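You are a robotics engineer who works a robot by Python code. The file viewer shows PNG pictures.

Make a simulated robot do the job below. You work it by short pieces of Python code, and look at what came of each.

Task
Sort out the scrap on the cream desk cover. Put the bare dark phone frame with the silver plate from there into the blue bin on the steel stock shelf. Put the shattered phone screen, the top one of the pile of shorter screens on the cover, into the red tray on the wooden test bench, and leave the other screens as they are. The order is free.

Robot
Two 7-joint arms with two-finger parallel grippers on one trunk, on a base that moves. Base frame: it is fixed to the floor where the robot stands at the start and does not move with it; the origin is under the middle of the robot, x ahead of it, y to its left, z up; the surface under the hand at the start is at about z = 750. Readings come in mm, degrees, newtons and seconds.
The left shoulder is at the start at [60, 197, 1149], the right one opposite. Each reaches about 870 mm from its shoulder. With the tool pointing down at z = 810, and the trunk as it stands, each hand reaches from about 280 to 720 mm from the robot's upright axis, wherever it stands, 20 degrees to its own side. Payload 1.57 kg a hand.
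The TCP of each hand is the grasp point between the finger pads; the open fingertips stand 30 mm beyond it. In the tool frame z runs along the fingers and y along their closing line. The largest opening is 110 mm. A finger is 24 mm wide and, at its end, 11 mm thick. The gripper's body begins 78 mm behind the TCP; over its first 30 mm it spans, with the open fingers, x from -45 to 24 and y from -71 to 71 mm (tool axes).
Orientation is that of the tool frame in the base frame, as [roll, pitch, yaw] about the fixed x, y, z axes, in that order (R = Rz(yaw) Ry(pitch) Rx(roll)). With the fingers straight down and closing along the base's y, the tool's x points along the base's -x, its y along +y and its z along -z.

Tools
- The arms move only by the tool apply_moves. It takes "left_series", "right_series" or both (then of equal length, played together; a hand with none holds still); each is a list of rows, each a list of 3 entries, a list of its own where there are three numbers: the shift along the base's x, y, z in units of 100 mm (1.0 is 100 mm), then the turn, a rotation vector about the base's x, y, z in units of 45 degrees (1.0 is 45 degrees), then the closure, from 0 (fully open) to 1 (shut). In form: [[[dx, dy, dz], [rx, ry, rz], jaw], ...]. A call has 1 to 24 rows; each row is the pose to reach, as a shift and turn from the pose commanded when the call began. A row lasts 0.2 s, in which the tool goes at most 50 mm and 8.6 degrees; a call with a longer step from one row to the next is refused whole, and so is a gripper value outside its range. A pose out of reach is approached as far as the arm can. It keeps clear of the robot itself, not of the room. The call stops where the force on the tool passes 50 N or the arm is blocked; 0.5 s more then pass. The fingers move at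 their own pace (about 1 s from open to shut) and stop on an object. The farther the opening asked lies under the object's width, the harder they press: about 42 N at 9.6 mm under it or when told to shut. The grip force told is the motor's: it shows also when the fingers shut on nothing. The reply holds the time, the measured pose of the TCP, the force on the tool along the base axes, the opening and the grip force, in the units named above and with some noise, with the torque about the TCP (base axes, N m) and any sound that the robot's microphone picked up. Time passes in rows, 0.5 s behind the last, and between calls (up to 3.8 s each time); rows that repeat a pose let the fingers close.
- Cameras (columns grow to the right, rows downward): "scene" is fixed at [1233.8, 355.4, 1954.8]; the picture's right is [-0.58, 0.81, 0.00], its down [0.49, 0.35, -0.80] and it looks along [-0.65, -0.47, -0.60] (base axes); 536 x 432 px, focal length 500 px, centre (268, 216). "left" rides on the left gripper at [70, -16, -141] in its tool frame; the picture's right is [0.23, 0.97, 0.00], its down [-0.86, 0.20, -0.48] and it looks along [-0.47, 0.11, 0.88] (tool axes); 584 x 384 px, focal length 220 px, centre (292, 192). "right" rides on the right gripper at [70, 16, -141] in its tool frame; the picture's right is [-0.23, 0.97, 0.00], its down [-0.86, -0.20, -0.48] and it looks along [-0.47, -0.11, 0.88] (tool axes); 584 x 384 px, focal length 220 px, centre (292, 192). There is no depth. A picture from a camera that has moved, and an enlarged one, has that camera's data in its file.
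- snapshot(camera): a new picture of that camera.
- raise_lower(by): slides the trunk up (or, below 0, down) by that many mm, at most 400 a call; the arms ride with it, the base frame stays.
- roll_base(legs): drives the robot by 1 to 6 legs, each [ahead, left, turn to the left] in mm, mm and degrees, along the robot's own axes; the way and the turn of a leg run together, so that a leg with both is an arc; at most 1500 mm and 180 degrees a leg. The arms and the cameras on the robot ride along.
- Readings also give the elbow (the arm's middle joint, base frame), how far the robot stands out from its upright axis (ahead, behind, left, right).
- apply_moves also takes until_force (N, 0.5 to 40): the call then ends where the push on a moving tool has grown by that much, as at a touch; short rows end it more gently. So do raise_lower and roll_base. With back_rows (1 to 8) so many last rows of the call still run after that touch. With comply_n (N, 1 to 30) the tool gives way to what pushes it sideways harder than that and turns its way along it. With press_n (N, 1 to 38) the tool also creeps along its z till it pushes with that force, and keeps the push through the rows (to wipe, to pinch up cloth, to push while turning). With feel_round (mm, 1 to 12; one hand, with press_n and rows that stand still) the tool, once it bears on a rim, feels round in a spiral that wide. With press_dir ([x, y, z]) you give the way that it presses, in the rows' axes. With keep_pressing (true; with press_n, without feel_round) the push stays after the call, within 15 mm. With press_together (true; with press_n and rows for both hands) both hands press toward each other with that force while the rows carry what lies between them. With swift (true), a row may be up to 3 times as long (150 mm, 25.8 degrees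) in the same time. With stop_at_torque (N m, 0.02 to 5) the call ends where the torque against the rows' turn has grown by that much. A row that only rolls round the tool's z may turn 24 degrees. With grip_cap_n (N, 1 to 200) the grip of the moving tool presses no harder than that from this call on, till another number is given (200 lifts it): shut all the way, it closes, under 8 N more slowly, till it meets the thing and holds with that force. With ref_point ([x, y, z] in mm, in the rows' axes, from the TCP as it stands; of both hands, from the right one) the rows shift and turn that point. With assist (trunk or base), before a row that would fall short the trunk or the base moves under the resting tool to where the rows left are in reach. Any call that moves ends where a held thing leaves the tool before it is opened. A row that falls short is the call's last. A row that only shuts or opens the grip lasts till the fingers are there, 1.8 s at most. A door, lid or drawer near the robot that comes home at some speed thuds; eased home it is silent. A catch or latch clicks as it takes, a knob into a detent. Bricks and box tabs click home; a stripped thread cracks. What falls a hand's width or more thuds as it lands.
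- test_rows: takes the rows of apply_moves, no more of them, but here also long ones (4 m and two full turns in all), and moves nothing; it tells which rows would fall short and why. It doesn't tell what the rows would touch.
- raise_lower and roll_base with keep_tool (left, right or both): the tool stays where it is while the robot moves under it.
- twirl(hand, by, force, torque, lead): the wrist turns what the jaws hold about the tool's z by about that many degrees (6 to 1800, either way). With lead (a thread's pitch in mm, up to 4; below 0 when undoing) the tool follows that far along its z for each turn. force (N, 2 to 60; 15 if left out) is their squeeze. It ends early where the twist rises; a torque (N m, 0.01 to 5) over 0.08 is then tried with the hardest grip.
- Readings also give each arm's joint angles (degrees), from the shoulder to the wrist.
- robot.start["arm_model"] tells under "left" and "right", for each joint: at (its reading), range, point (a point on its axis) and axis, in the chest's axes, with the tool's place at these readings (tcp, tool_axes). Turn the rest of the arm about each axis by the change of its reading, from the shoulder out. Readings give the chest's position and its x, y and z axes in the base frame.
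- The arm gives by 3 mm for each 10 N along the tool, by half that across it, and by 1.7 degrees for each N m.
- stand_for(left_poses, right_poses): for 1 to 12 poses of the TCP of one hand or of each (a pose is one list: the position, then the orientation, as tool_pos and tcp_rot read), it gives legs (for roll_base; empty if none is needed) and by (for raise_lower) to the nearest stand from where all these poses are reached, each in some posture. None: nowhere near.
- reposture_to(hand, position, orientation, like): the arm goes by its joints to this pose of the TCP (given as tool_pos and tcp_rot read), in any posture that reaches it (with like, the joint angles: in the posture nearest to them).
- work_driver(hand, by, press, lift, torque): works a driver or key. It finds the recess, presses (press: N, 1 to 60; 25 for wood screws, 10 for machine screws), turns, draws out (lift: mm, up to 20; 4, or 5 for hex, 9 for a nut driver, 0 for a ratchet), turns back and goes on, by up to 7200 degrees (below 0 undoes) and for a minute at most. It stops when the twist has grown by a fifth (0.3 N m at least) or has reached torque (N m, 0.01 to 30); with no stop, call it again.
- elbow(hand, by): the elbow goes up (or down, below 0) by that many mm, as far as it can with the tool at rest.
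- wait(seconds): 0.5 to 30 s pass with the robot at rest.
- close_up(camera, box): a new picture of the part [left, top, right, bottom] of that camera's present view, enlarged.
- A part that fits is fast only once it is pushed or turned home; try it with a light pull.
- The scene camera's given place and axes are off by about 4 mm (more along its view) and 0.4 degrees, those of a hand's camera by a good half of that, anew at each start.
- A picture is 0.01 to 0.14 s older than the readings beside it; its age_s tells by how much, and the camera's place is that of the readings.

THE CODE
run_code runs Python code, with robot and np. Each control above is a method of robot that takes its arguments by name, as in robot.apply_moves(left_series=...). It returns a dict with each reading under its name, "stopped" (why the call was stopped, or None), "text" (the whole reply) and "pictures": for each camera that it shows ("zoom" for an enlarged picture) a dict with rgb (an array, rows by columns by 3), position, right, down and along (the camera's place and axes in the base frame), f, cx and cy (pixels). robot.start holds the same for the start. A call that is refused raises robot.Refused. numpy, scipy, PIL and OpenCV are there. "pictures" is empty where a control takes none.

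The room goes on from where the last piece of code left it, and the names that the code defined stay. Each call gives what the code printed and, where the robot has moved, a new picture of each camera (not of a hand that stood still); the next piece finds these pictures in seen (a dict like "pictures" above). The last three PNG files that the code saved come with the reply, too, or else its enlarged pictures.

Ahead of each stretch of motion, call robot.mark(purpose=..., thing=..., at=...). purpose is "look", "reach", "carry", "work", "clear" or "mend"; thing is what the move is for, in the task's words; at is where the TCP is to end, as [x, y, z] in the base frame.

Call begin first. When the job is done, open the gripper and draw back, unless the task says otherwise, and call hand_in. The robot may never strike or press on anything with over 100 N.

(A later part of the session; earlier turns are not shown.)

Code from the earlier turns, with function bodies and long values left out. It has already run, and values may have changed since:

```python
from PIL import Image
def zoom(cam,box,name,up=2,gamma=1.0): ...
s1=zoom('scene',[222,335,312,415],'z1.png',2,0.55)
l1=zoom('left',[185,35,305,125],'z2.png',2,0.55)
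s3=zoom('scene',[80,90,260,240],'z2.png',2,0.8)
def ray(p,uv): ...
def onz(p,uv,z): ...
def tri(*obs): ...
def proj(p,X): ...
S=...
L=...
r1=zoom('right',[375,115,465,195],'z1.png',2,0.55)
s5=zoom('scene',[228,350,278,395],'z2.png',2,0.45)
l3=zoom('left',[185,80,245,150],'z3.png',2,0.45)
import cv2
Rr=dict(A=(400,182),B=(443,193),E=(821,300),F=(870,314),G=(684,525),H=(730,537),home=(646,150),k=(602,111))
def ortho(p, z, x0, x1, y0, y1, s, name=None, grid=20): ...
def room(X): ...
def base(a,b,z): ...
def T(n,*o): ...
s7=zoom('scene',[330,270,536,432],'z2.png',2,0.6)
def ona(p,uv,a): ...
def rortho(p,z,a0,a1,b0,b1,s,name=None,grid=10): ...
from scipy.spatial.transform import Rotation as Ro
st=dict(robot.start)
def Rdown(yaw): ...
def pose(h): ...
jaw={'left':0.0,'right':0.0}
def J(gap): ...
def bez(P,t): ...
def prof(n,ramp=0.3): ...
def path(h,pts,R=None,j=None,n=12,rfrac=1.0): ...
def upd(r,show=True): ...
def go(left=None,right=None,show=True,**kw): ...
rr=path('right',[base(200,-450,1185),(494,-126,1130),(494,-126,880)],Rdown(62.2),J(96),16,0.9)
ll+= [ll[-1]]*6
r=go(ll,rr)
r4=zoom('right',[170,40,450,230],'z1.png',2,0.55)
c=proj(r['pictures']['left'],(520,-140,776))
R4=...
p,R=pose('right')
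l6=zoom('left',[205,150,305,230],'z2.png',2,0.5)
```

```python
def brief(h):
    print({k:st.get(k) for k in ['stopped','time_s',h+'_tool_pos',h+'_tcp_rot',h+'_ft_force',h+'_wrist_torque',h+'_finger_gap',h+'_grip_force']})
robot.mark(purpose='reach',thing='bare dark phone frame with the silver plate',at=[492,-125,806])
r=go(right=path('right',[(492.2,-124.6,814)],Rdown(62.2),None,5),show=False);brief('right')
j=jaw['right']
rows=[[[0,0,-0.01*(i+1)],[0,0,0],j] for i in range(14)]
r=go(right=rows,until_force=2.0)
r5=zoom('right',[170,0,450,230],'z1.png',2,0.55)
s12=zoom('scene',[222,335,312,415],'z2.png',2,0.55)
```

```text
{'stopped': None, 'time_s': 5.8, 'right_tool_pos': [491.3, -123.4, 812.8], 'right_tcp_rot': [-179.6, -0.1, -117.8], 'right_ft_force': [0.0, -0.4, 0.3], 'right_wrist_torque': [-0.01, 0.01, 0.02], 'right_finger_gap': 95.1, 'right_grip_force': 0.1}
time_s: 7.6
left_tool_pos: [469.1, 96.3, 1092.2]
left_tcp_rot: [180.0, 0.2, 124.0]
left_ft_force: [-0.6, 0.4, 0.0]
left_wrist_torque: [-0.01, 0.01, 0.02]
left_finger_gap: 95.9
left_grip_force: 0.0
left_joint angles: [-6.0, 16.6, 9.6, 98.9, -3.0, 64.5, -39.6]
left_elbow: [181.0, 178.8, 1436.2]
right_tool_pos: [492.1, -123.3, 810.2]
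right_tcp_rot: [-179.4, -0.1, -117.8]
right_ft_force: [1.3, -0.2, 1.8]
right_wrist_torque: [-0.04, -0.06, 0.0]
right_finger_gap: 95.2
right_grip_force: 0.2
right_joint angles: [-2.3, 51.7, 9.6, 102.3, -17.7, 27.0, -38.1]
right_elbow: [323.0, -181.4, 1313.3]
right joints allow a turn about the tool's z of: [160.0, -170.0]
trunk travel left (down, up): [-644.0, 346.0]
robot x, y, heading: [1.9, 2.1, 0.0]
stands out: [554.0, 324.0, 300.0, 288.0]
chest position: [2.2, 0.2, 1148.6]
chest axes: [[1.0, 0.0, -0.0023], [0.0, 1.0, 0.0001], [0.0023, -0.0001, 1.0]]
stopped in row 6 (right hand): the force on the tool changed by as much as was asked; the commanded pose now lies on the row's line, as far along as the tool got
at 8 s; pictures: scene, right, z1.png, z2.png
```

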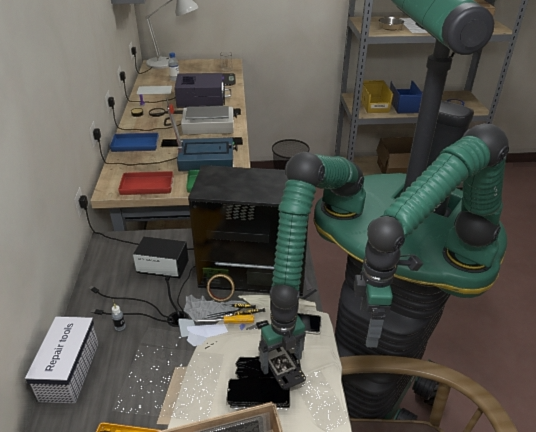

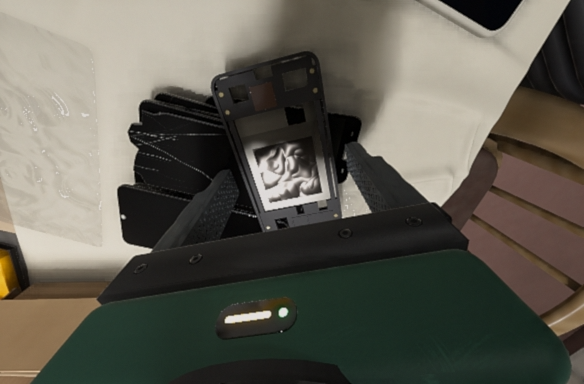

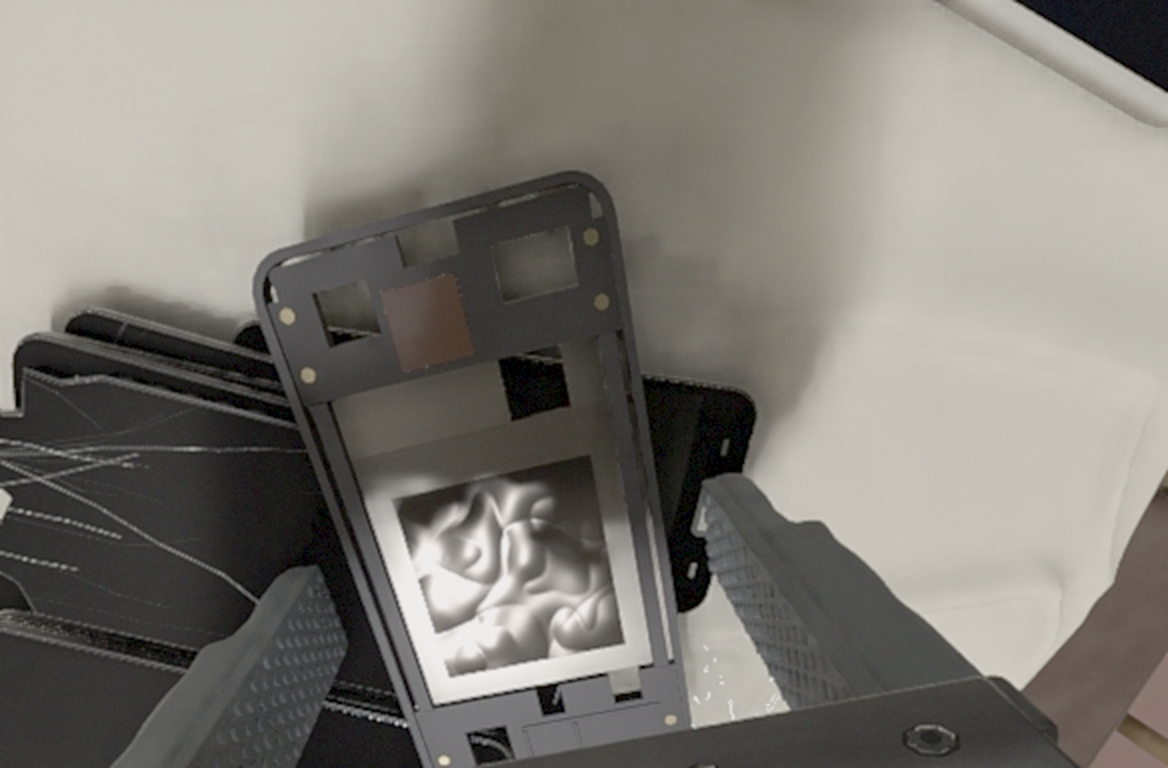

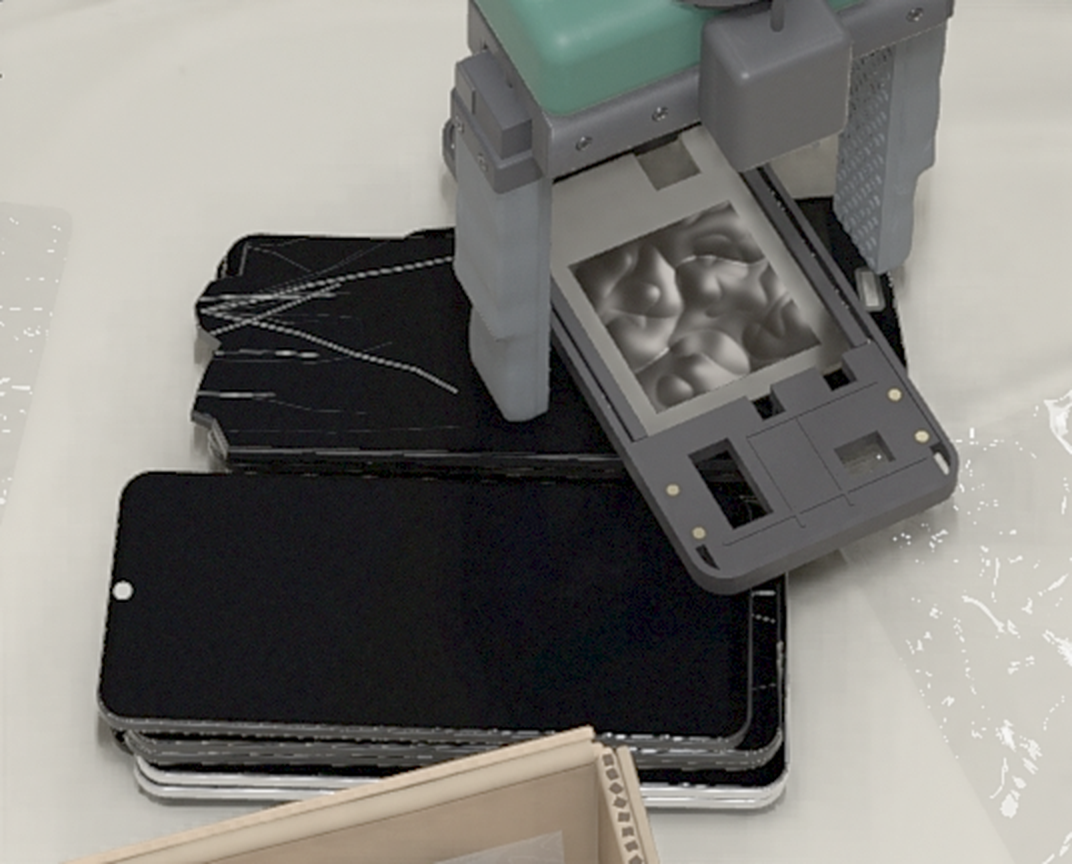

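```python
j=jaw['right']
Z=[0,0,0]
rows=[[[0,-0.004,0.014],Z,j],[[0,-0.004,0.014],Z,J(90)],[[0,-0.004,0.014],Z,1.0],[[0,-0.004,0.014],Z,1.0]]
r=go(right=rows,grip_cap_n=22,show=False);brief('right')
r6=zoom('right',[170,0,450,230],'z1.png',2,0.55)
if 72<st['right_finger_gap']<80 and st['right_grip_force']>12:
    robot.mark(purpose='carry',thing='bare dark phone frame with the silver plate',at=[492,-124,870])
    rows=[[[0,0,z/100],Z,1.0] for z in (2,7,17,32,47,57,60)]
    r=go(right=rows,show=False);brief('right')
    r7=zoom('right',[170,0,450,230],'z2.png',2,0.55)
    s13=zoom('scene',[222,315,322,415],'z3.png',2,0.55)
```

```text
{'stopped': None, 'time_s': 9.4, 'right_tool_pos': [491.6, -123.9, 812.0], 'right_tcp_rot': [-179.7, -0.2, -117.7], 'right_ft_force': [-0.1, -0.4, 1.9], 'right_wrist_torque': [0.02, -0.05, -0.01], 'right_finger_gap': 74.4, 'right_grip_force': 19.5}
{'stopped': 'stopped in row 7 (right hand): the held thing left the tool; the commanded pose is now the measured one', 'time_s': 11.3, 'right_tool_pos': [492.7, -123.6, 870.6], 'right_tcp_rot': [-179.8, -0.2, -117.7], 'right_ft_force': [0.5, 0.2, -0.1], 'right_wrist_torque': [-0.02, 0.04, -0.01], 'right_finger_gap': 63.2, 'right_grip_force': 0.2}
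at 12 s; pictures: scene, right, z1.png, z2.png, z3.png
```

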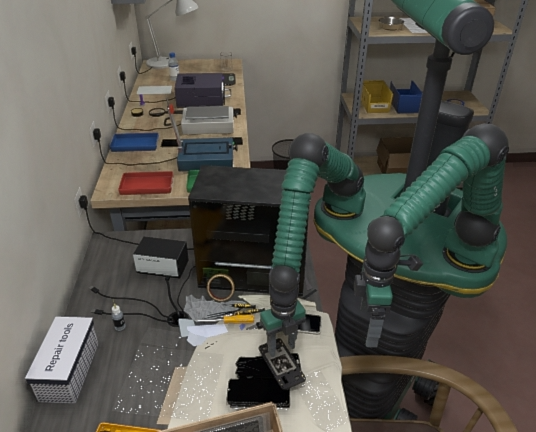

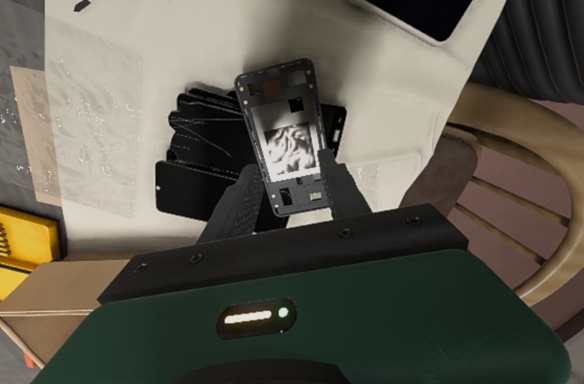

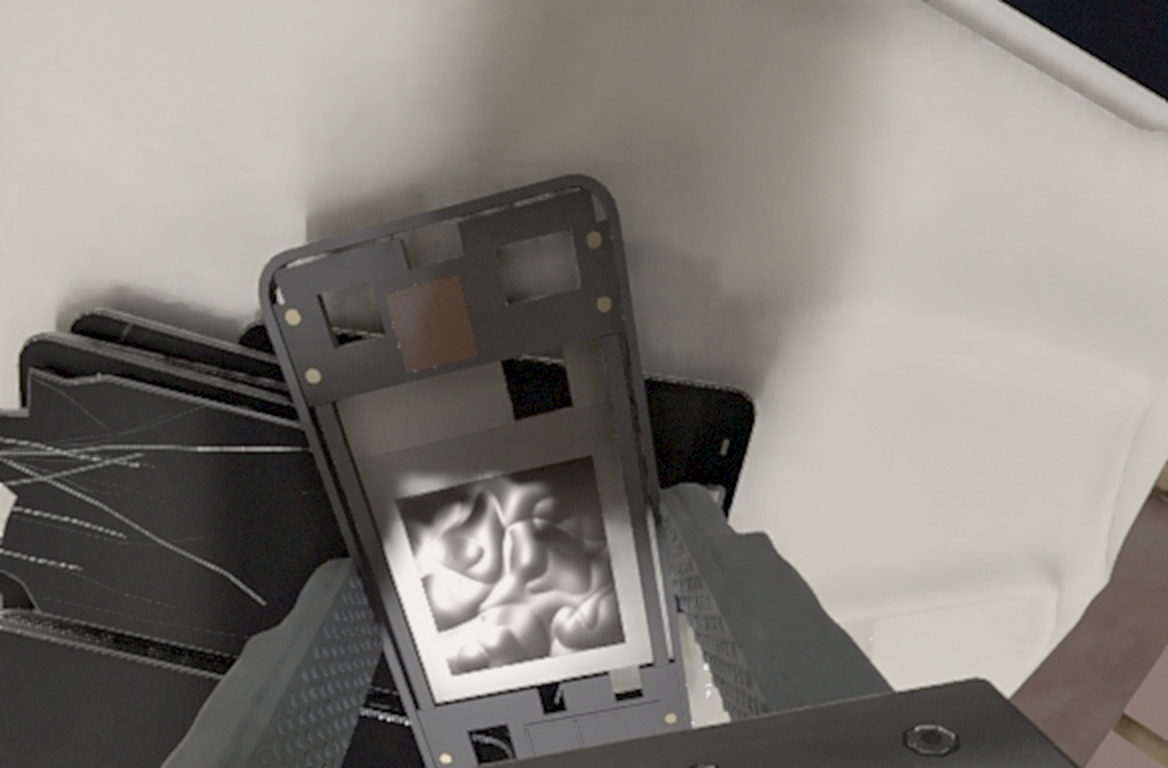

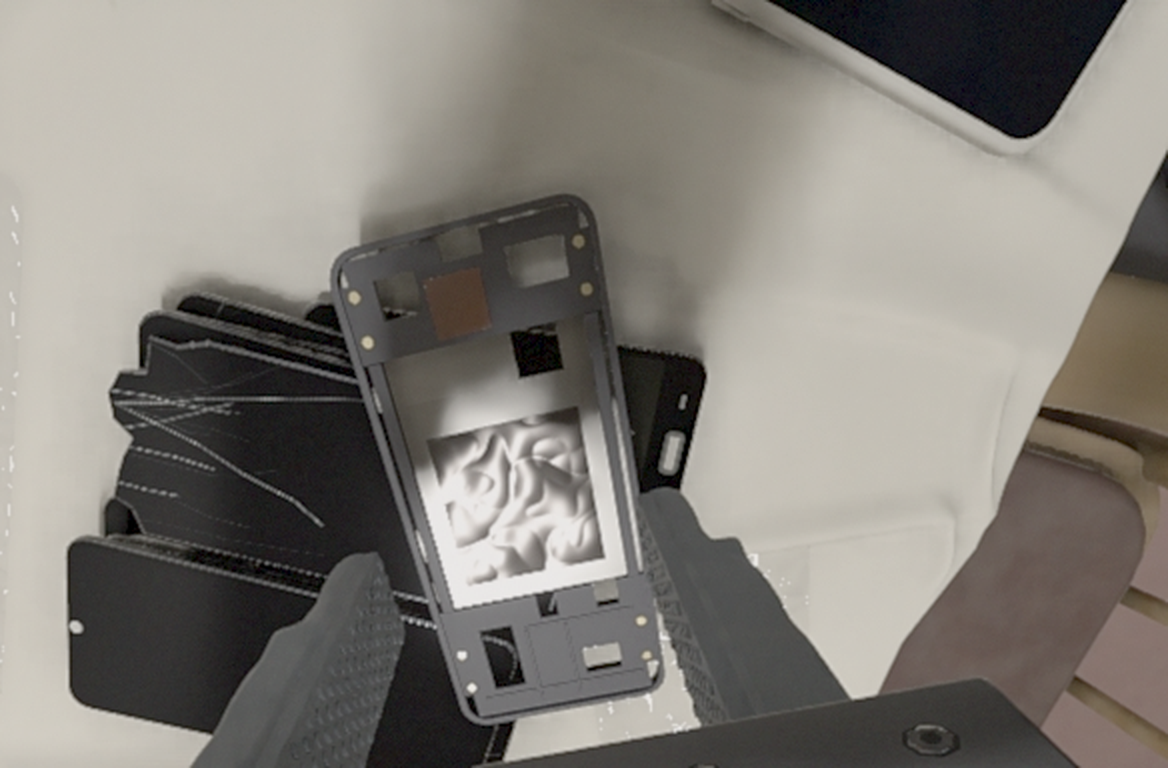

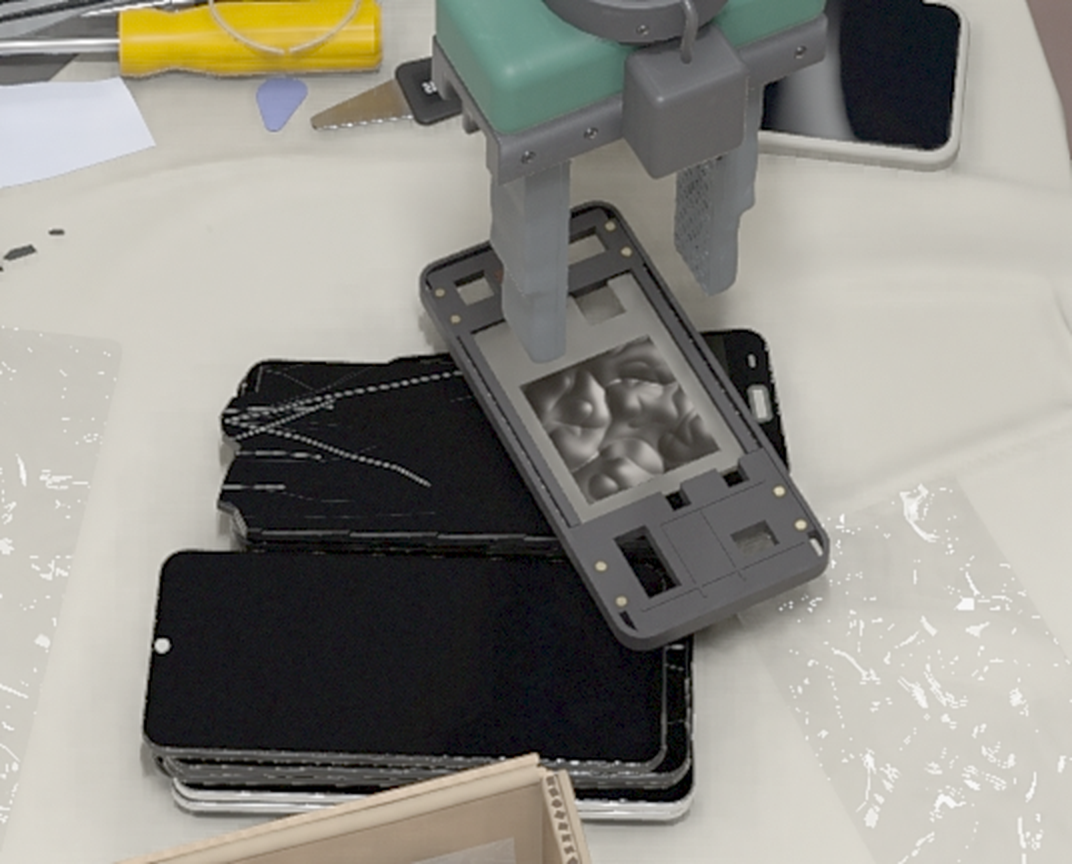

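```python
print(r['text'])
f1=zoom('right',[215,135,355,215],'z1.png',2,0.5)
f2=zoom('scene',[258,325,308,365],'z2.png',2,0.55)
f3=zoom('scene',[268,360,312,396],'z3.png',2,0.5)
S13=dict(A=(611,226),C=(440,293),F=(800,525),H=(621,601),crk=(430,485))
for k in S13: print(k,onz(s13,S13[k],785)-onz(s1,S[k],785))
```

```text
time_s: 11.3
left_tool_pos: [469.1, 96.2, 1092.3]
left_tcp_rot: [180.0, 0.2, 124.0]
left_ft_force: [-0.1, -0.8, 0.9]
left_wrist_torque: [0.03, 0.01, 0.0]
left_finger_gap: 95.9
left_grip_force: 0.1
left_joint angles: [-6.0, 16.6, 9.6, 98.9, -3.0, 64.5, -39.6]
left_elbow: [181.0, 178.8, 1436.2]
right_tool_pos: [492.7, -123.6, 870.6]
right_tcp_rot: [-179.8, -0.2, -117.7]
right_ft_force: [0.5, 0.2, -0.1]
right_wrist_torque: [-0.02, 0.04, -0.01]
right_finger_gap: 63.2
right_grip_force: 0.2
right_joint angles: [0.0, 43.1, 12.5, 104.1, -15.8, 34.3, -39.9]
right_elbow: [298.5, -187.8, 1352.5]
right joints allow a turn about the tool's z of: [160.0, -170.0]
trunk travel left (down, up): [-644.0, 346.0]
robot x, y, heading: [1.9, 2.1, 0.0]
stands out: [553.0, 324.0, 300.0, 288.0]
chest position: [2.2, 0.2, 1148.6]
chest axes: [[1.0, 0.0, -0.0023], [0.0, 1.0, 0.0001], [0.0023, -0.0001, 1.0]]
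stopped in row 7 (right hand): the held thing left the tool; the commanded pose is now the measured one
A [-0.2  1.1  0. ]
C [-0.1  0.9  0. ]
F [1.2 0.5 0. ]
H [0.8 0.  0. ]
crk [-0.2  0.4  0. ]
at 14 s; pictures: z1.png, z2.png, z3.png
```

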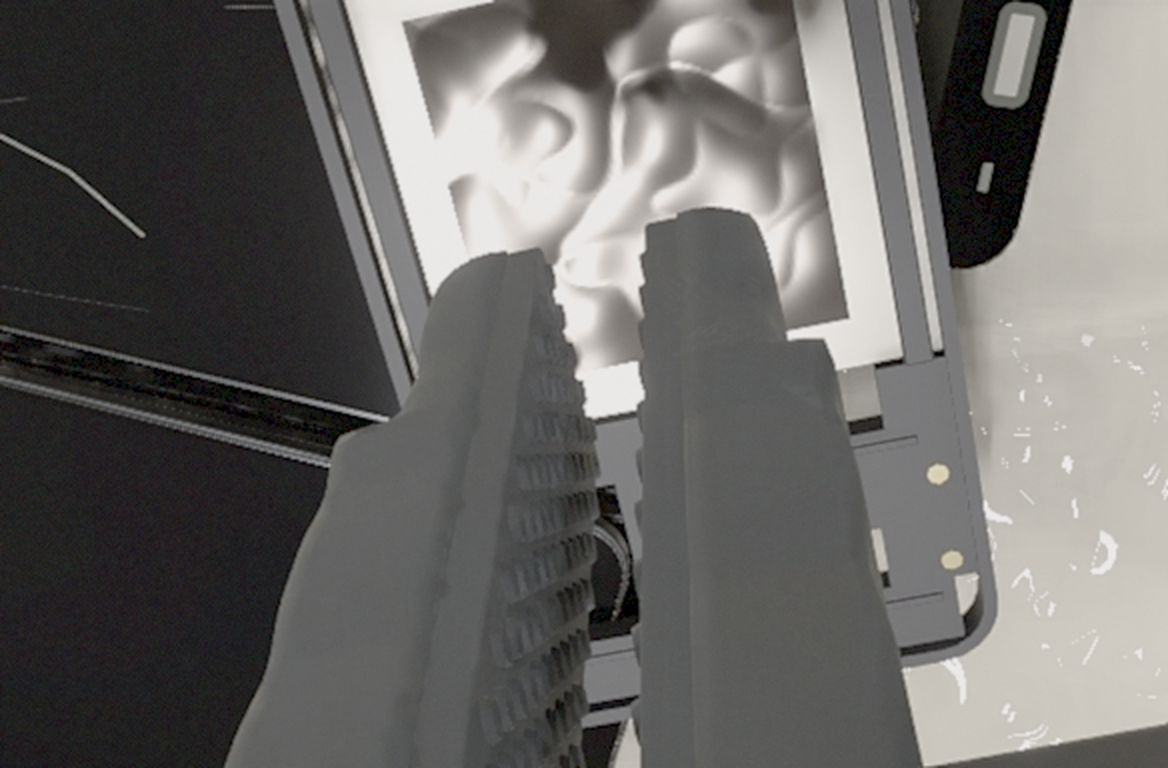

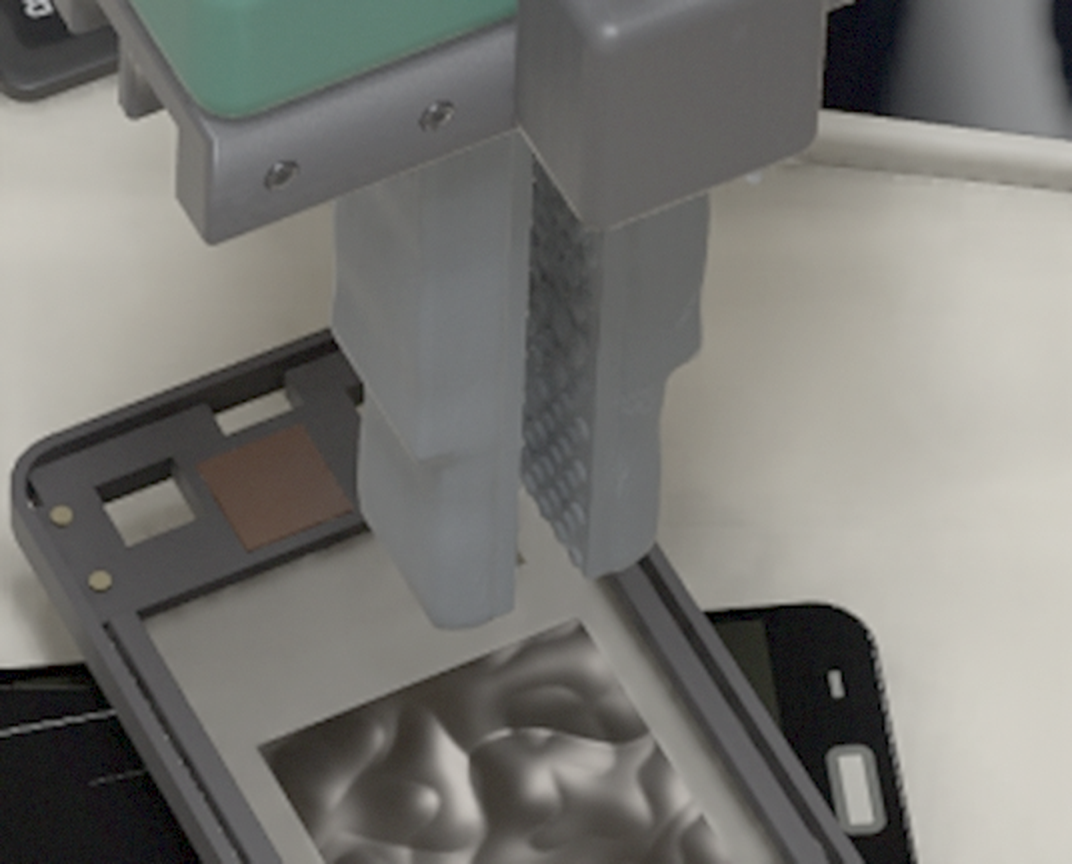

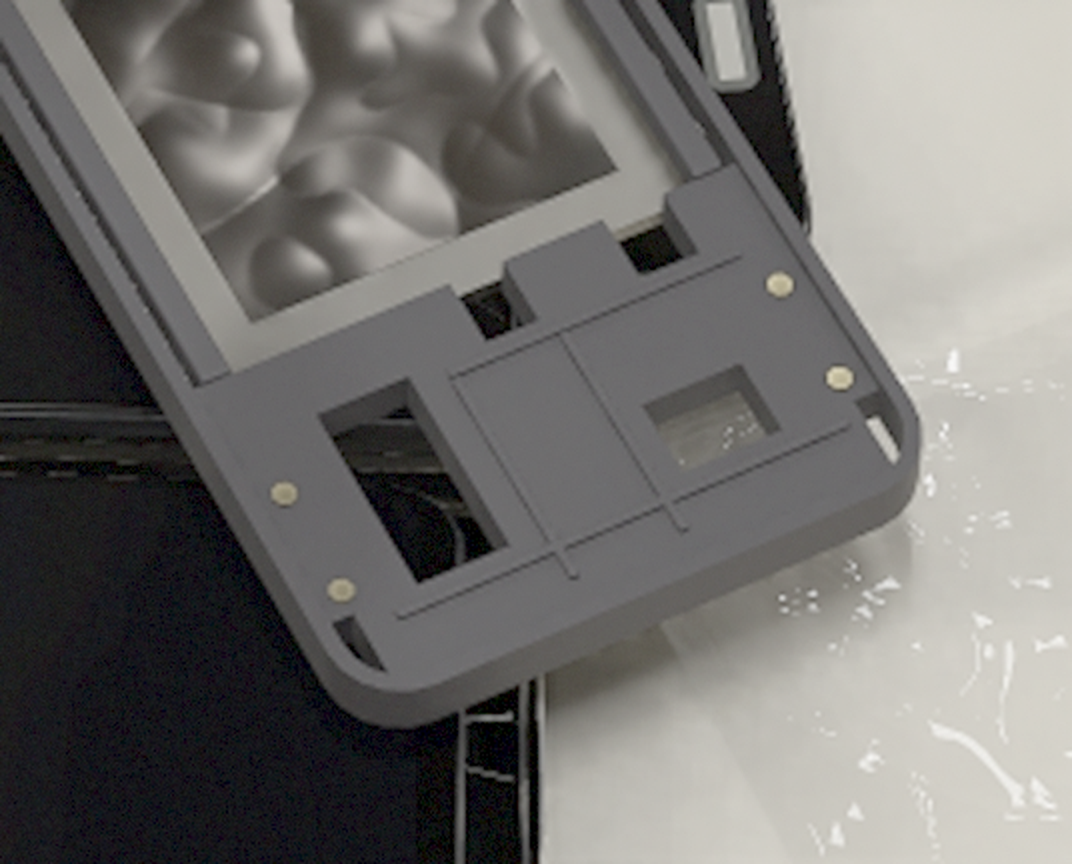

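```python
from scipy.optimize import least_squares
R5=dict(A=(590,237),B=(601,302),C=(287,316),D=(308,375),E=(671,720),G=(444,761),k=(725,447))
R6=dict(A=(594,240),B=(604,304),C=(292,317),D=(313,376),E=(671,718),G=(445,759),k=(724,447),crk=(265,603),c2=(81,568),c3=(126,535))
R4.update(c2=(108,433),c3=(150,402)); R5.update(c2=(77,569),c3=(122,537))
obs=[] # (mount, station, pic, name, uv)
for k in S: obs.append(('s','s',s1,k,S[k]))
obs+=[('s','s',s5,'crk',(662,407)),('s','s',s5,'c2',(338,413)),('s','s',s5,'c3',(420,345))]
for k in L: obs.append(('l','l0',L[k][0],k,L[k][1]))
obs+=[('l','l0',l3,'c2',(540,523)),('l','l0',l3,'c3',(557,438))]
for k,uv in dict(E=(490,227),F=(548,211),G=(586,459),H=(640,446),crk=(434,609)).items(): obs.append(('l','l1',l6,k,uv))
for k in Rr: obs.append(('r','r0',r1,k,Rr[k]))
for k in R4: obs.append(('r','r1',r4,k,R4[k]))
for k in R5: obs.append(('r','r2',r5,k,R5[k]))
def corr(p,m,s=None):
    q=dict(p);M=np.stack([p['right'],p['down'],p['along']],1)
    pos=p['position']+M@m[:3];M=M@Ro.from_rotvec(np.radians(m[3:])).as_matrix()
    if s is not None: pos=pos+s[:3];M=Ro.from_rotvec(np.radians(s[3:])).as_matrix()@M
    q.update(position=pos,right=M[:,0],down=M[:,1],along=M[:,2]);return q
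def bundle(obs):
    names=sorted({o[3] for o in obs});sts=sorted({o[1] for o in obs if o[0]!='s'});ms=['s','l','r']
    X0=np.array([tri(*[(o[2],o[4]) for o in obs if o[3]==n])[0] for n in names])
    def un(x):
        return dict(zip(ms,x[:18].reshape(3,6))),dict(zip(sts,x[18:18+6*len(sts)].reshape(-1,6))),dict(zip(names,x[18+6*len(sts):].reshape(-1,3)))
    def f(x):
        m,s,X=un(x);e=[]
        for o in obs: e+=list((proj(corr(o[2],m[o[0]],s.get(o[1])),X[o[3]])-o[4])/1.0)
        e+=list(m['s']/[3,3,6,.3,.3,.3])+list(m['l']/[1.5,1.5,3,.17,.17,.17])+list(m['r']/[1.5,1.5,3,.17,.17,.17])
        for v in s.values(): e+=list(v/[1,1,1,.15,.15,.1])
        return np.array(e)
    sol=least_squares(f,np.r_[np.zeros(18+6*len(sts)),X0.ravel()])
    print('rms',np.sqrt(np.mean(sol.fun[:2*len(obs)]**2)),'sd last',np.sqrt(np.diag(np.linalg.inv(sol.jac.T@sol.jac)))[-3:])
    return un(sol.x)
M,ST,X=bundle(obs)
np.set_printoptions(precision=2)
print(M);print(ST)
for k in X: print(k,X[k])
```

```text
rms 0.3191571092910268 sd last [1.1 1.1 2.2]
{'s': array([ 0.87, -1.  , -4.04,  0.18,  0.02, -0.31]), 'l': array([-0.76, -0.03,  1.86,  0.13, -0.02,  0.13]), 'r': array([ 0.75, -0.27, -1.03, -0.01, -0.05, -0.14])}
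{'l0': array([ 0.1 , -0.49,  0.04, -0.03,  0.05, -0.03]), 'l1': array([ 0.19,  0.05, -0.22,  0.07, -0.  , -0.02]), 'r0': array([-0.15,  0.22, -0.06,  0.02, -0.01,  0.04]), 'r1': array([ 1.03,  0.34, -0.51,  0.02, -0.09,  0.02]), 'r2': array([-1.13, -0.22,  0.61, -0.09,  0.  , -0.03])}
A [ 432.47 -169.99  785.8 ]
B [ 438.02 -159.34  785.43]
C [ 489.25 -199.78  785.81]
D [ 494.72 -189.18  785.71]
E [487.3  -65.23 785.87]
F [493.87 -52.76 785.84]
G [544.14 -94.93 785.7 ]
H [550.62 -82.56 785.68]
c2 [ 577.4  -196.79  779.67]
c3 [ 561.26 -194.42  779.83]
crk [ 549.1  -159.38  779.95]
home [447.12 -97.66 760.9 ]
k [ 434.4  -109.22  761.08]
at 14 s; pictures: none, as the robot has not moved
```

```python
r8=zoom('right',[190,55,290,135],'z1.png',2,0.45)
r8c=corr(r8,M['r'])
print(r8['position'])
l3c=corr(l3,M['l'],ST['l0']);l1c=corr(l1,M['l'],ST['l0']);r5c=corr(r5,M['r'],ST['r2']);r4c=corr(r4,M['r'],ST['r1'])
A=rortho(r8c,779.8,225,305,-540,-440,7);B=rortho(l1c,779.8,225,305,-540,-440,7)
C=rortho(r5c,779.8,225,305,-540,-440,7);D=rortho(corr(s5,M['s']),779.8,225,305,-540,-440,7)
Image.fromarray(np.vstack([np.hstack([A,B]),np.hstack([C,D])])).save('z2.png')
print([room(p['position']) for p in (r8c,l1c,r5c,corr(s5,M['s']))])
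```

```text
[ 445.6 -177.9 1013.7]
[array([ 233.49, -418.06, 1014.48]), array([ 309.81, -327.88, 1231.79]), array([ 231.71, -415.11,  951.88]), array([1185.18, -499.55, 1958.02])]
at 14 s; pictures: z1.png, z2.png
```

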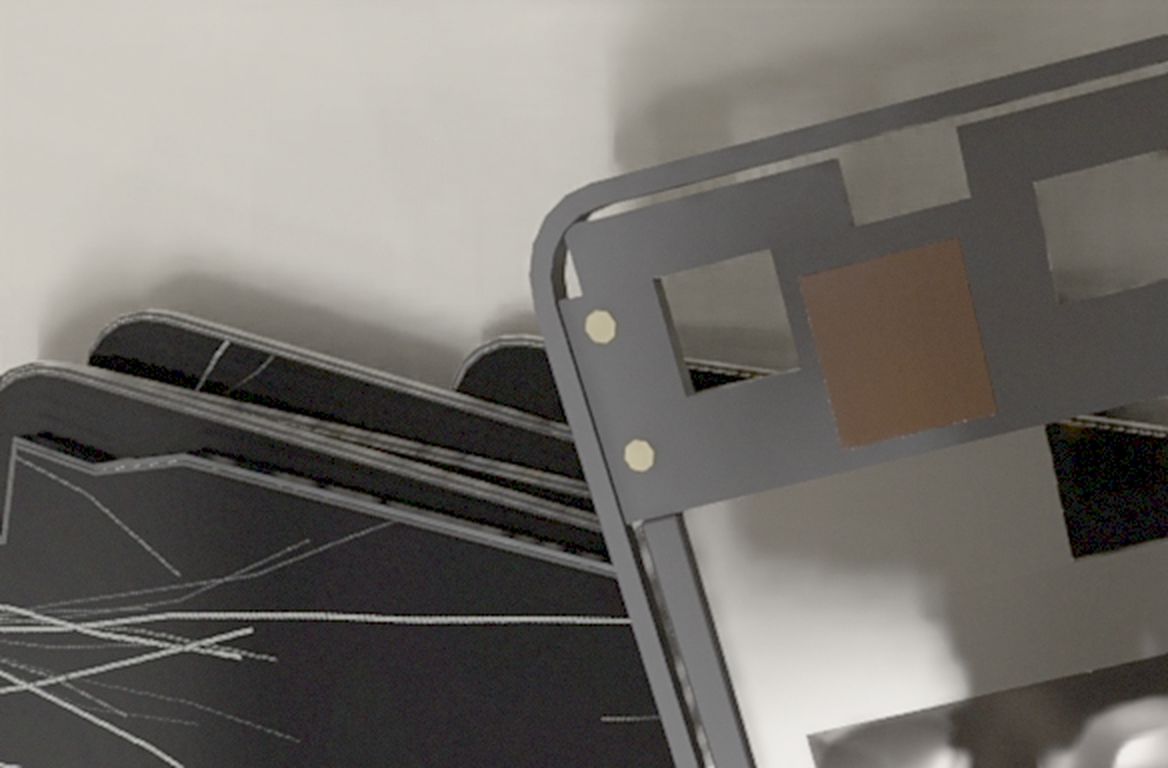

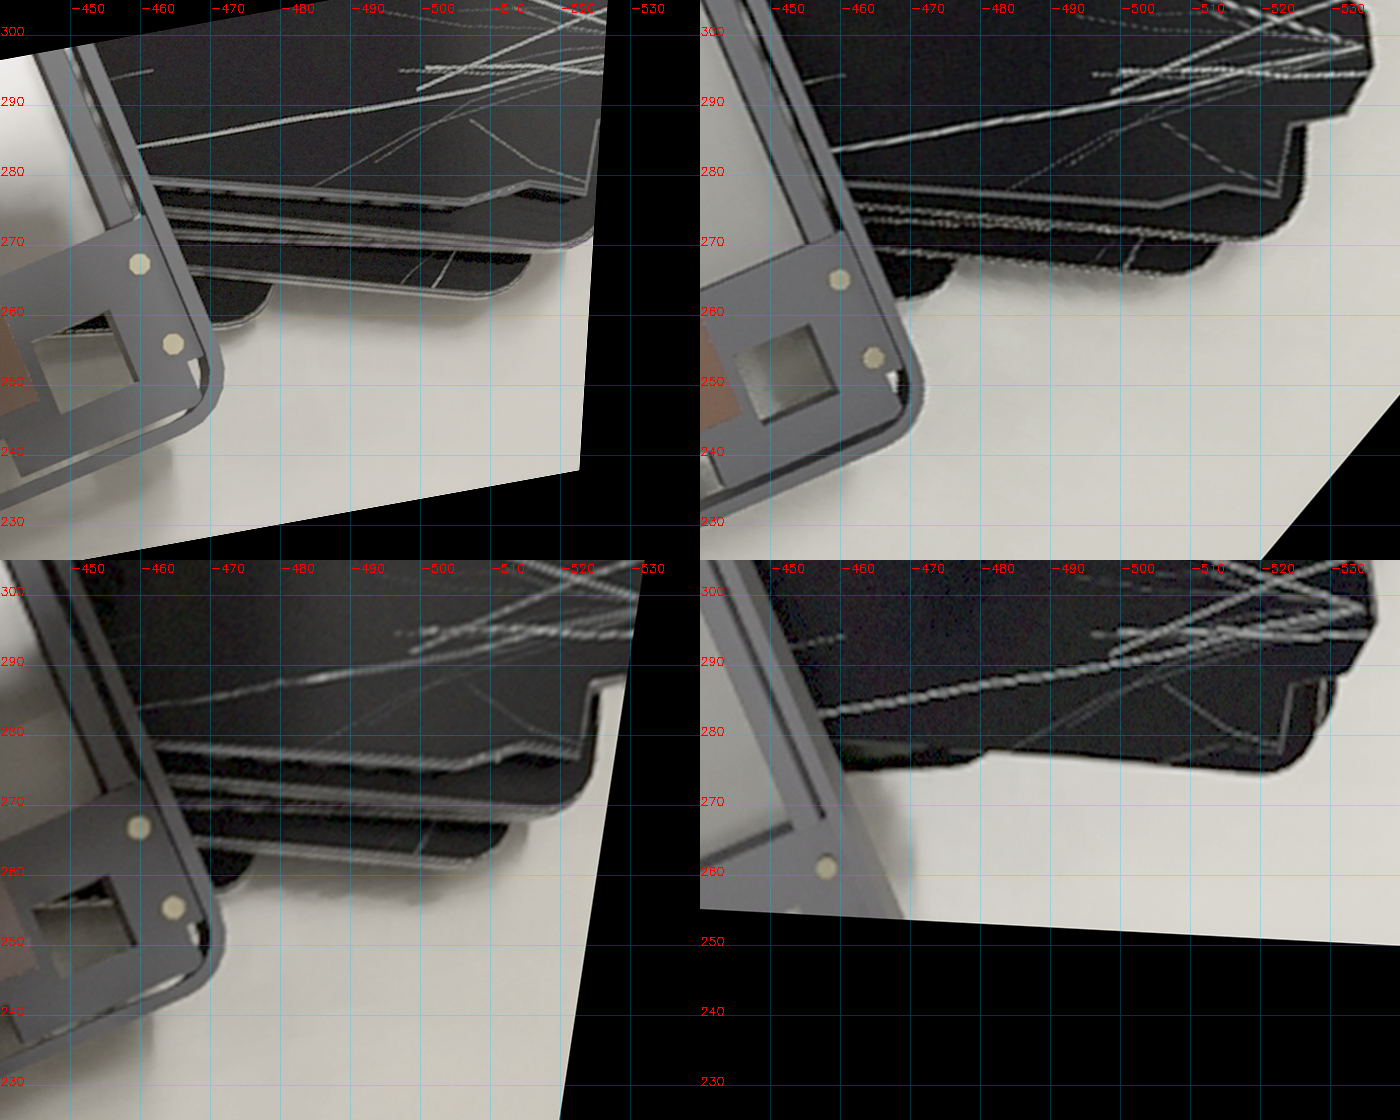

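```python
r9=corr(zoom('right',[170,40,450,230],'t.png',2,0.55),M['r'])
r7c=corr(r7,M['r'])
pts={k:onz(r7c,uv,785.7) for k,uv in dict(A=(578,241),B=(586,289),C=(354,298),D=(367,343),E=(641,621),F=(647,655),G=(461,655),H=(471,688)).items()}
ax=(pts['F']+pts['H']-pts['A']-pts['C']);yaw=np.degrees(np.arctan2(ax[1],ax[0]));print(yaw,{k:room(v) for k,v in pts.items()})
tgt=base(239.4,-436.5,822)
robot.mark(purpose='mend',thing='bare dark phone frame with the silver plate',at=[float(tgt[0]),float(tgt[1]),800.5])
jaw['right']=J(83)
r=go(right=path('right',[tgt+[0,0,25],tgt],Rdown(yaw),None,8),show=False);brief('right')
r10=corr(zoom('right',[150,90,400,250],'z1.png',2,0.5),M['r'])
def overlay(im,h,z,a1,b1,s,gap=None,p=None,R=None):
    if p is None: p,R=pose(h)
    gap=gap or st[h+'_finger_gap']
    for sy in (-1,1):
        q=[room(p+R.apply([x,sy*(gap/2+y),30])) for x,y in [(-12,0),(12,0),(12,11),(-12,11)]]
        cv2.polylines(im,[np.array([[(b1-v[1])*s,(a1-v[0])*s] for v in q]).round().astype(np.int32)],True,(0,255,0),1)
    return im
A=overlay(rortho(r10,785.7,195,305,-500,-370,6),'right',0,305,-370,6)
B=overlay(rortho(r10,773,195,305,-500,-370,6),'right',0,305,-370,6)
Image.fromarray(np.hstack([A,B])).save('z2.png')
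```

```text
61.70349327253091 {'A': array([ 229.03, -405.37,  785.7 ]), 'B': array([ 240.17, -400.68,  785.7 ]), 'C': array([ 253.92, -464.47,  785.7 ]), 'D': array([ 265.11, -459.96,  785.7 ]), 'E': array([ 338.35, -359.53,  785.7 ]), 'F': array([ 351.1 , -354.05,  785.7 ]), 'G': array([ 362.98, -419.1 ,  785.7 ]), 'H': array([ 376.03, -413.62,  785.7 ])}
{'stopped': None, 'time_s': 15.6, 'right_tool_pos': [460.1, -190.5, 823.2], 'right_tcp_rot': [-180.0, -0.2, -118.1], 'right_ft_force': [-0.6, 0.0, 0.2], 'right_wrist_torque': [0.01, -0.01, -0.02], 'right_finger_gap': 82.8, 'right_grip_force': 0.1}
at 16 s; pictures: scene, right, t.png, z1.png, z2.png
```

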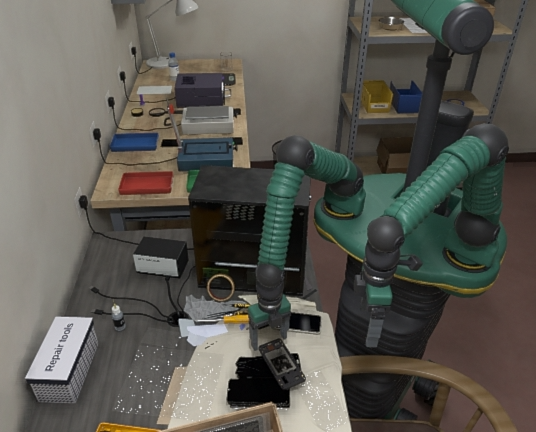

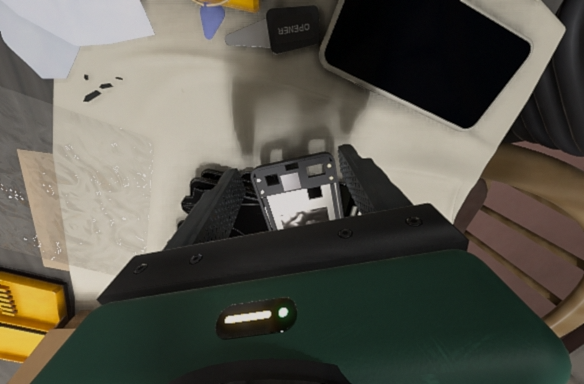

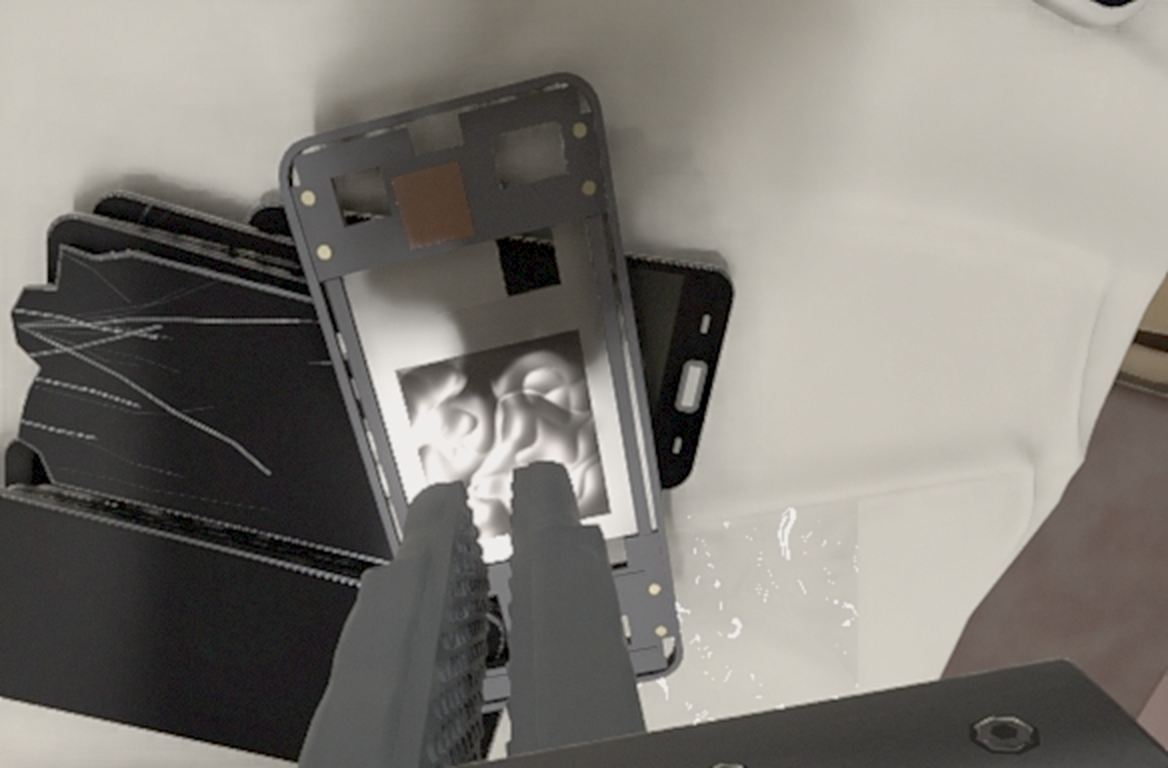

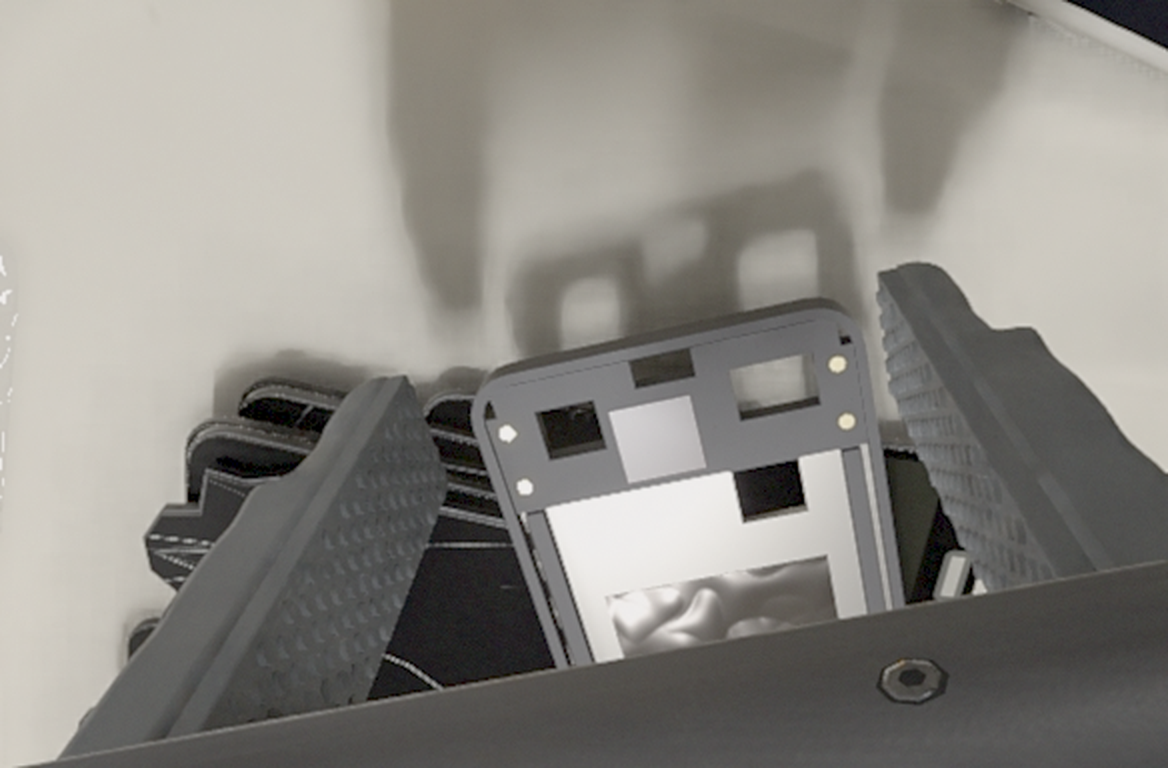

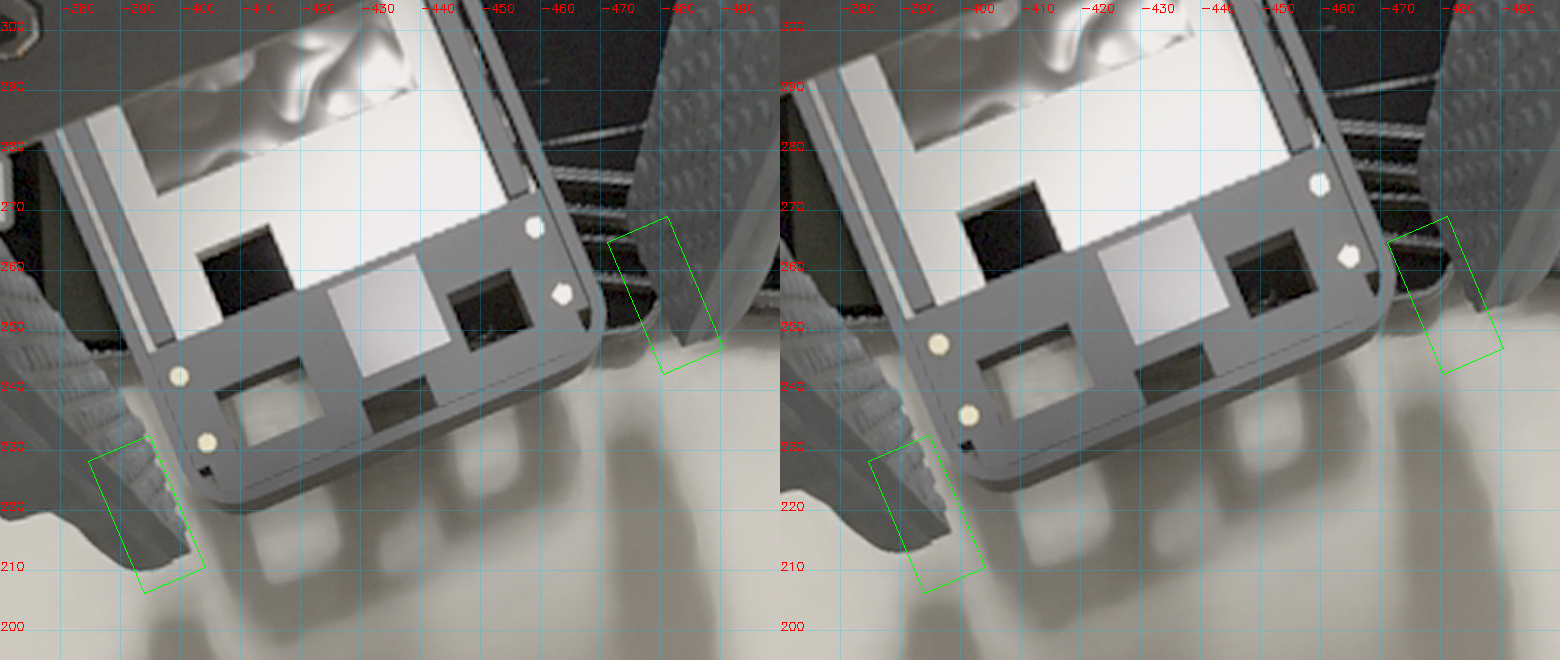

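```python
p,R=pose('right')
d=R.apply([-2.5,0.5,0])/100;j=jaw['right']
rows=[[[d[0]*min(1,(i+1)/2),d[1]*min(1,(i+1)/2),-z/100],Z,j] for i,z in enumerate((3,7,11,14,17,19.5,21,22))]
r=go(right=rows,until_force=2.5,show=False);brief('right')
if not r['stopped']:
    r=go(right=[[Z,Z,1.0]],grip_cap_n=25,show=False);brief('right')
    g1=corr(zoom('right',[150,90,400,250],'z1.png',2,0.5),M['r'])
    if 71<st['right_finger_gap']<78:
        robot.mark(purpose='carry',thing='bare dark phone frame with the silver plate',at=[461,-188,815])
        r=go(right=[[[0,0,z/100],Z,1.0] for z in (2,6,11,14)],show=False);brief('right')
        g2=corr(zoom('right',[150,90,400,250],'z2.png',2,0.5),M['r'])
s14=zoom('scene',[222,315,322,415],'z3.png',2,0.55)
```

```text
{'stopped': None, 'time_s': 17.6, 'right_tool_pos': [461.1, -185.5, 800.7], 'right_tcp_rot': [-180.0, -0.3, -118.1], 'right_ft_force': [0.0, -0.7, -0.4], 'right_wrist_torque': [0.0, 0.03, -0.01], 'right_finger_gap': 82.8, 'right_grip_force': 0.0}
{'stopped': None, 'time_s': 18.4, 'right_tool_pos': [461.2, -185.2, 801.1], 'right_tcp_rot': [-179.9, 0.1, -118.2], 'right_ft_force': [0.3, -0.4, 1.6], 'right_wrist_torque': [-0.03, -0.02, -0.02], 'right_finger_gap': 74.1, 'right_grip_force': 23.5}
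{'stopped': None, 'time_s': 19.5, 'right_tool_pos': [461.4, -188.9, 814.0], 'right_tcp_rot': [-179.9, 0.0, -118.2], 'right_ft_force': [-0.1, 0.9, -0.9], 'right_wrist_torque': [-0.02, 0.02, -0.02], 'right_finger_gap': 74.0, 'right_grip_force': 23.5}
at 20 s; pictures: scene, right, z1.png, z2.png, z3.png
```

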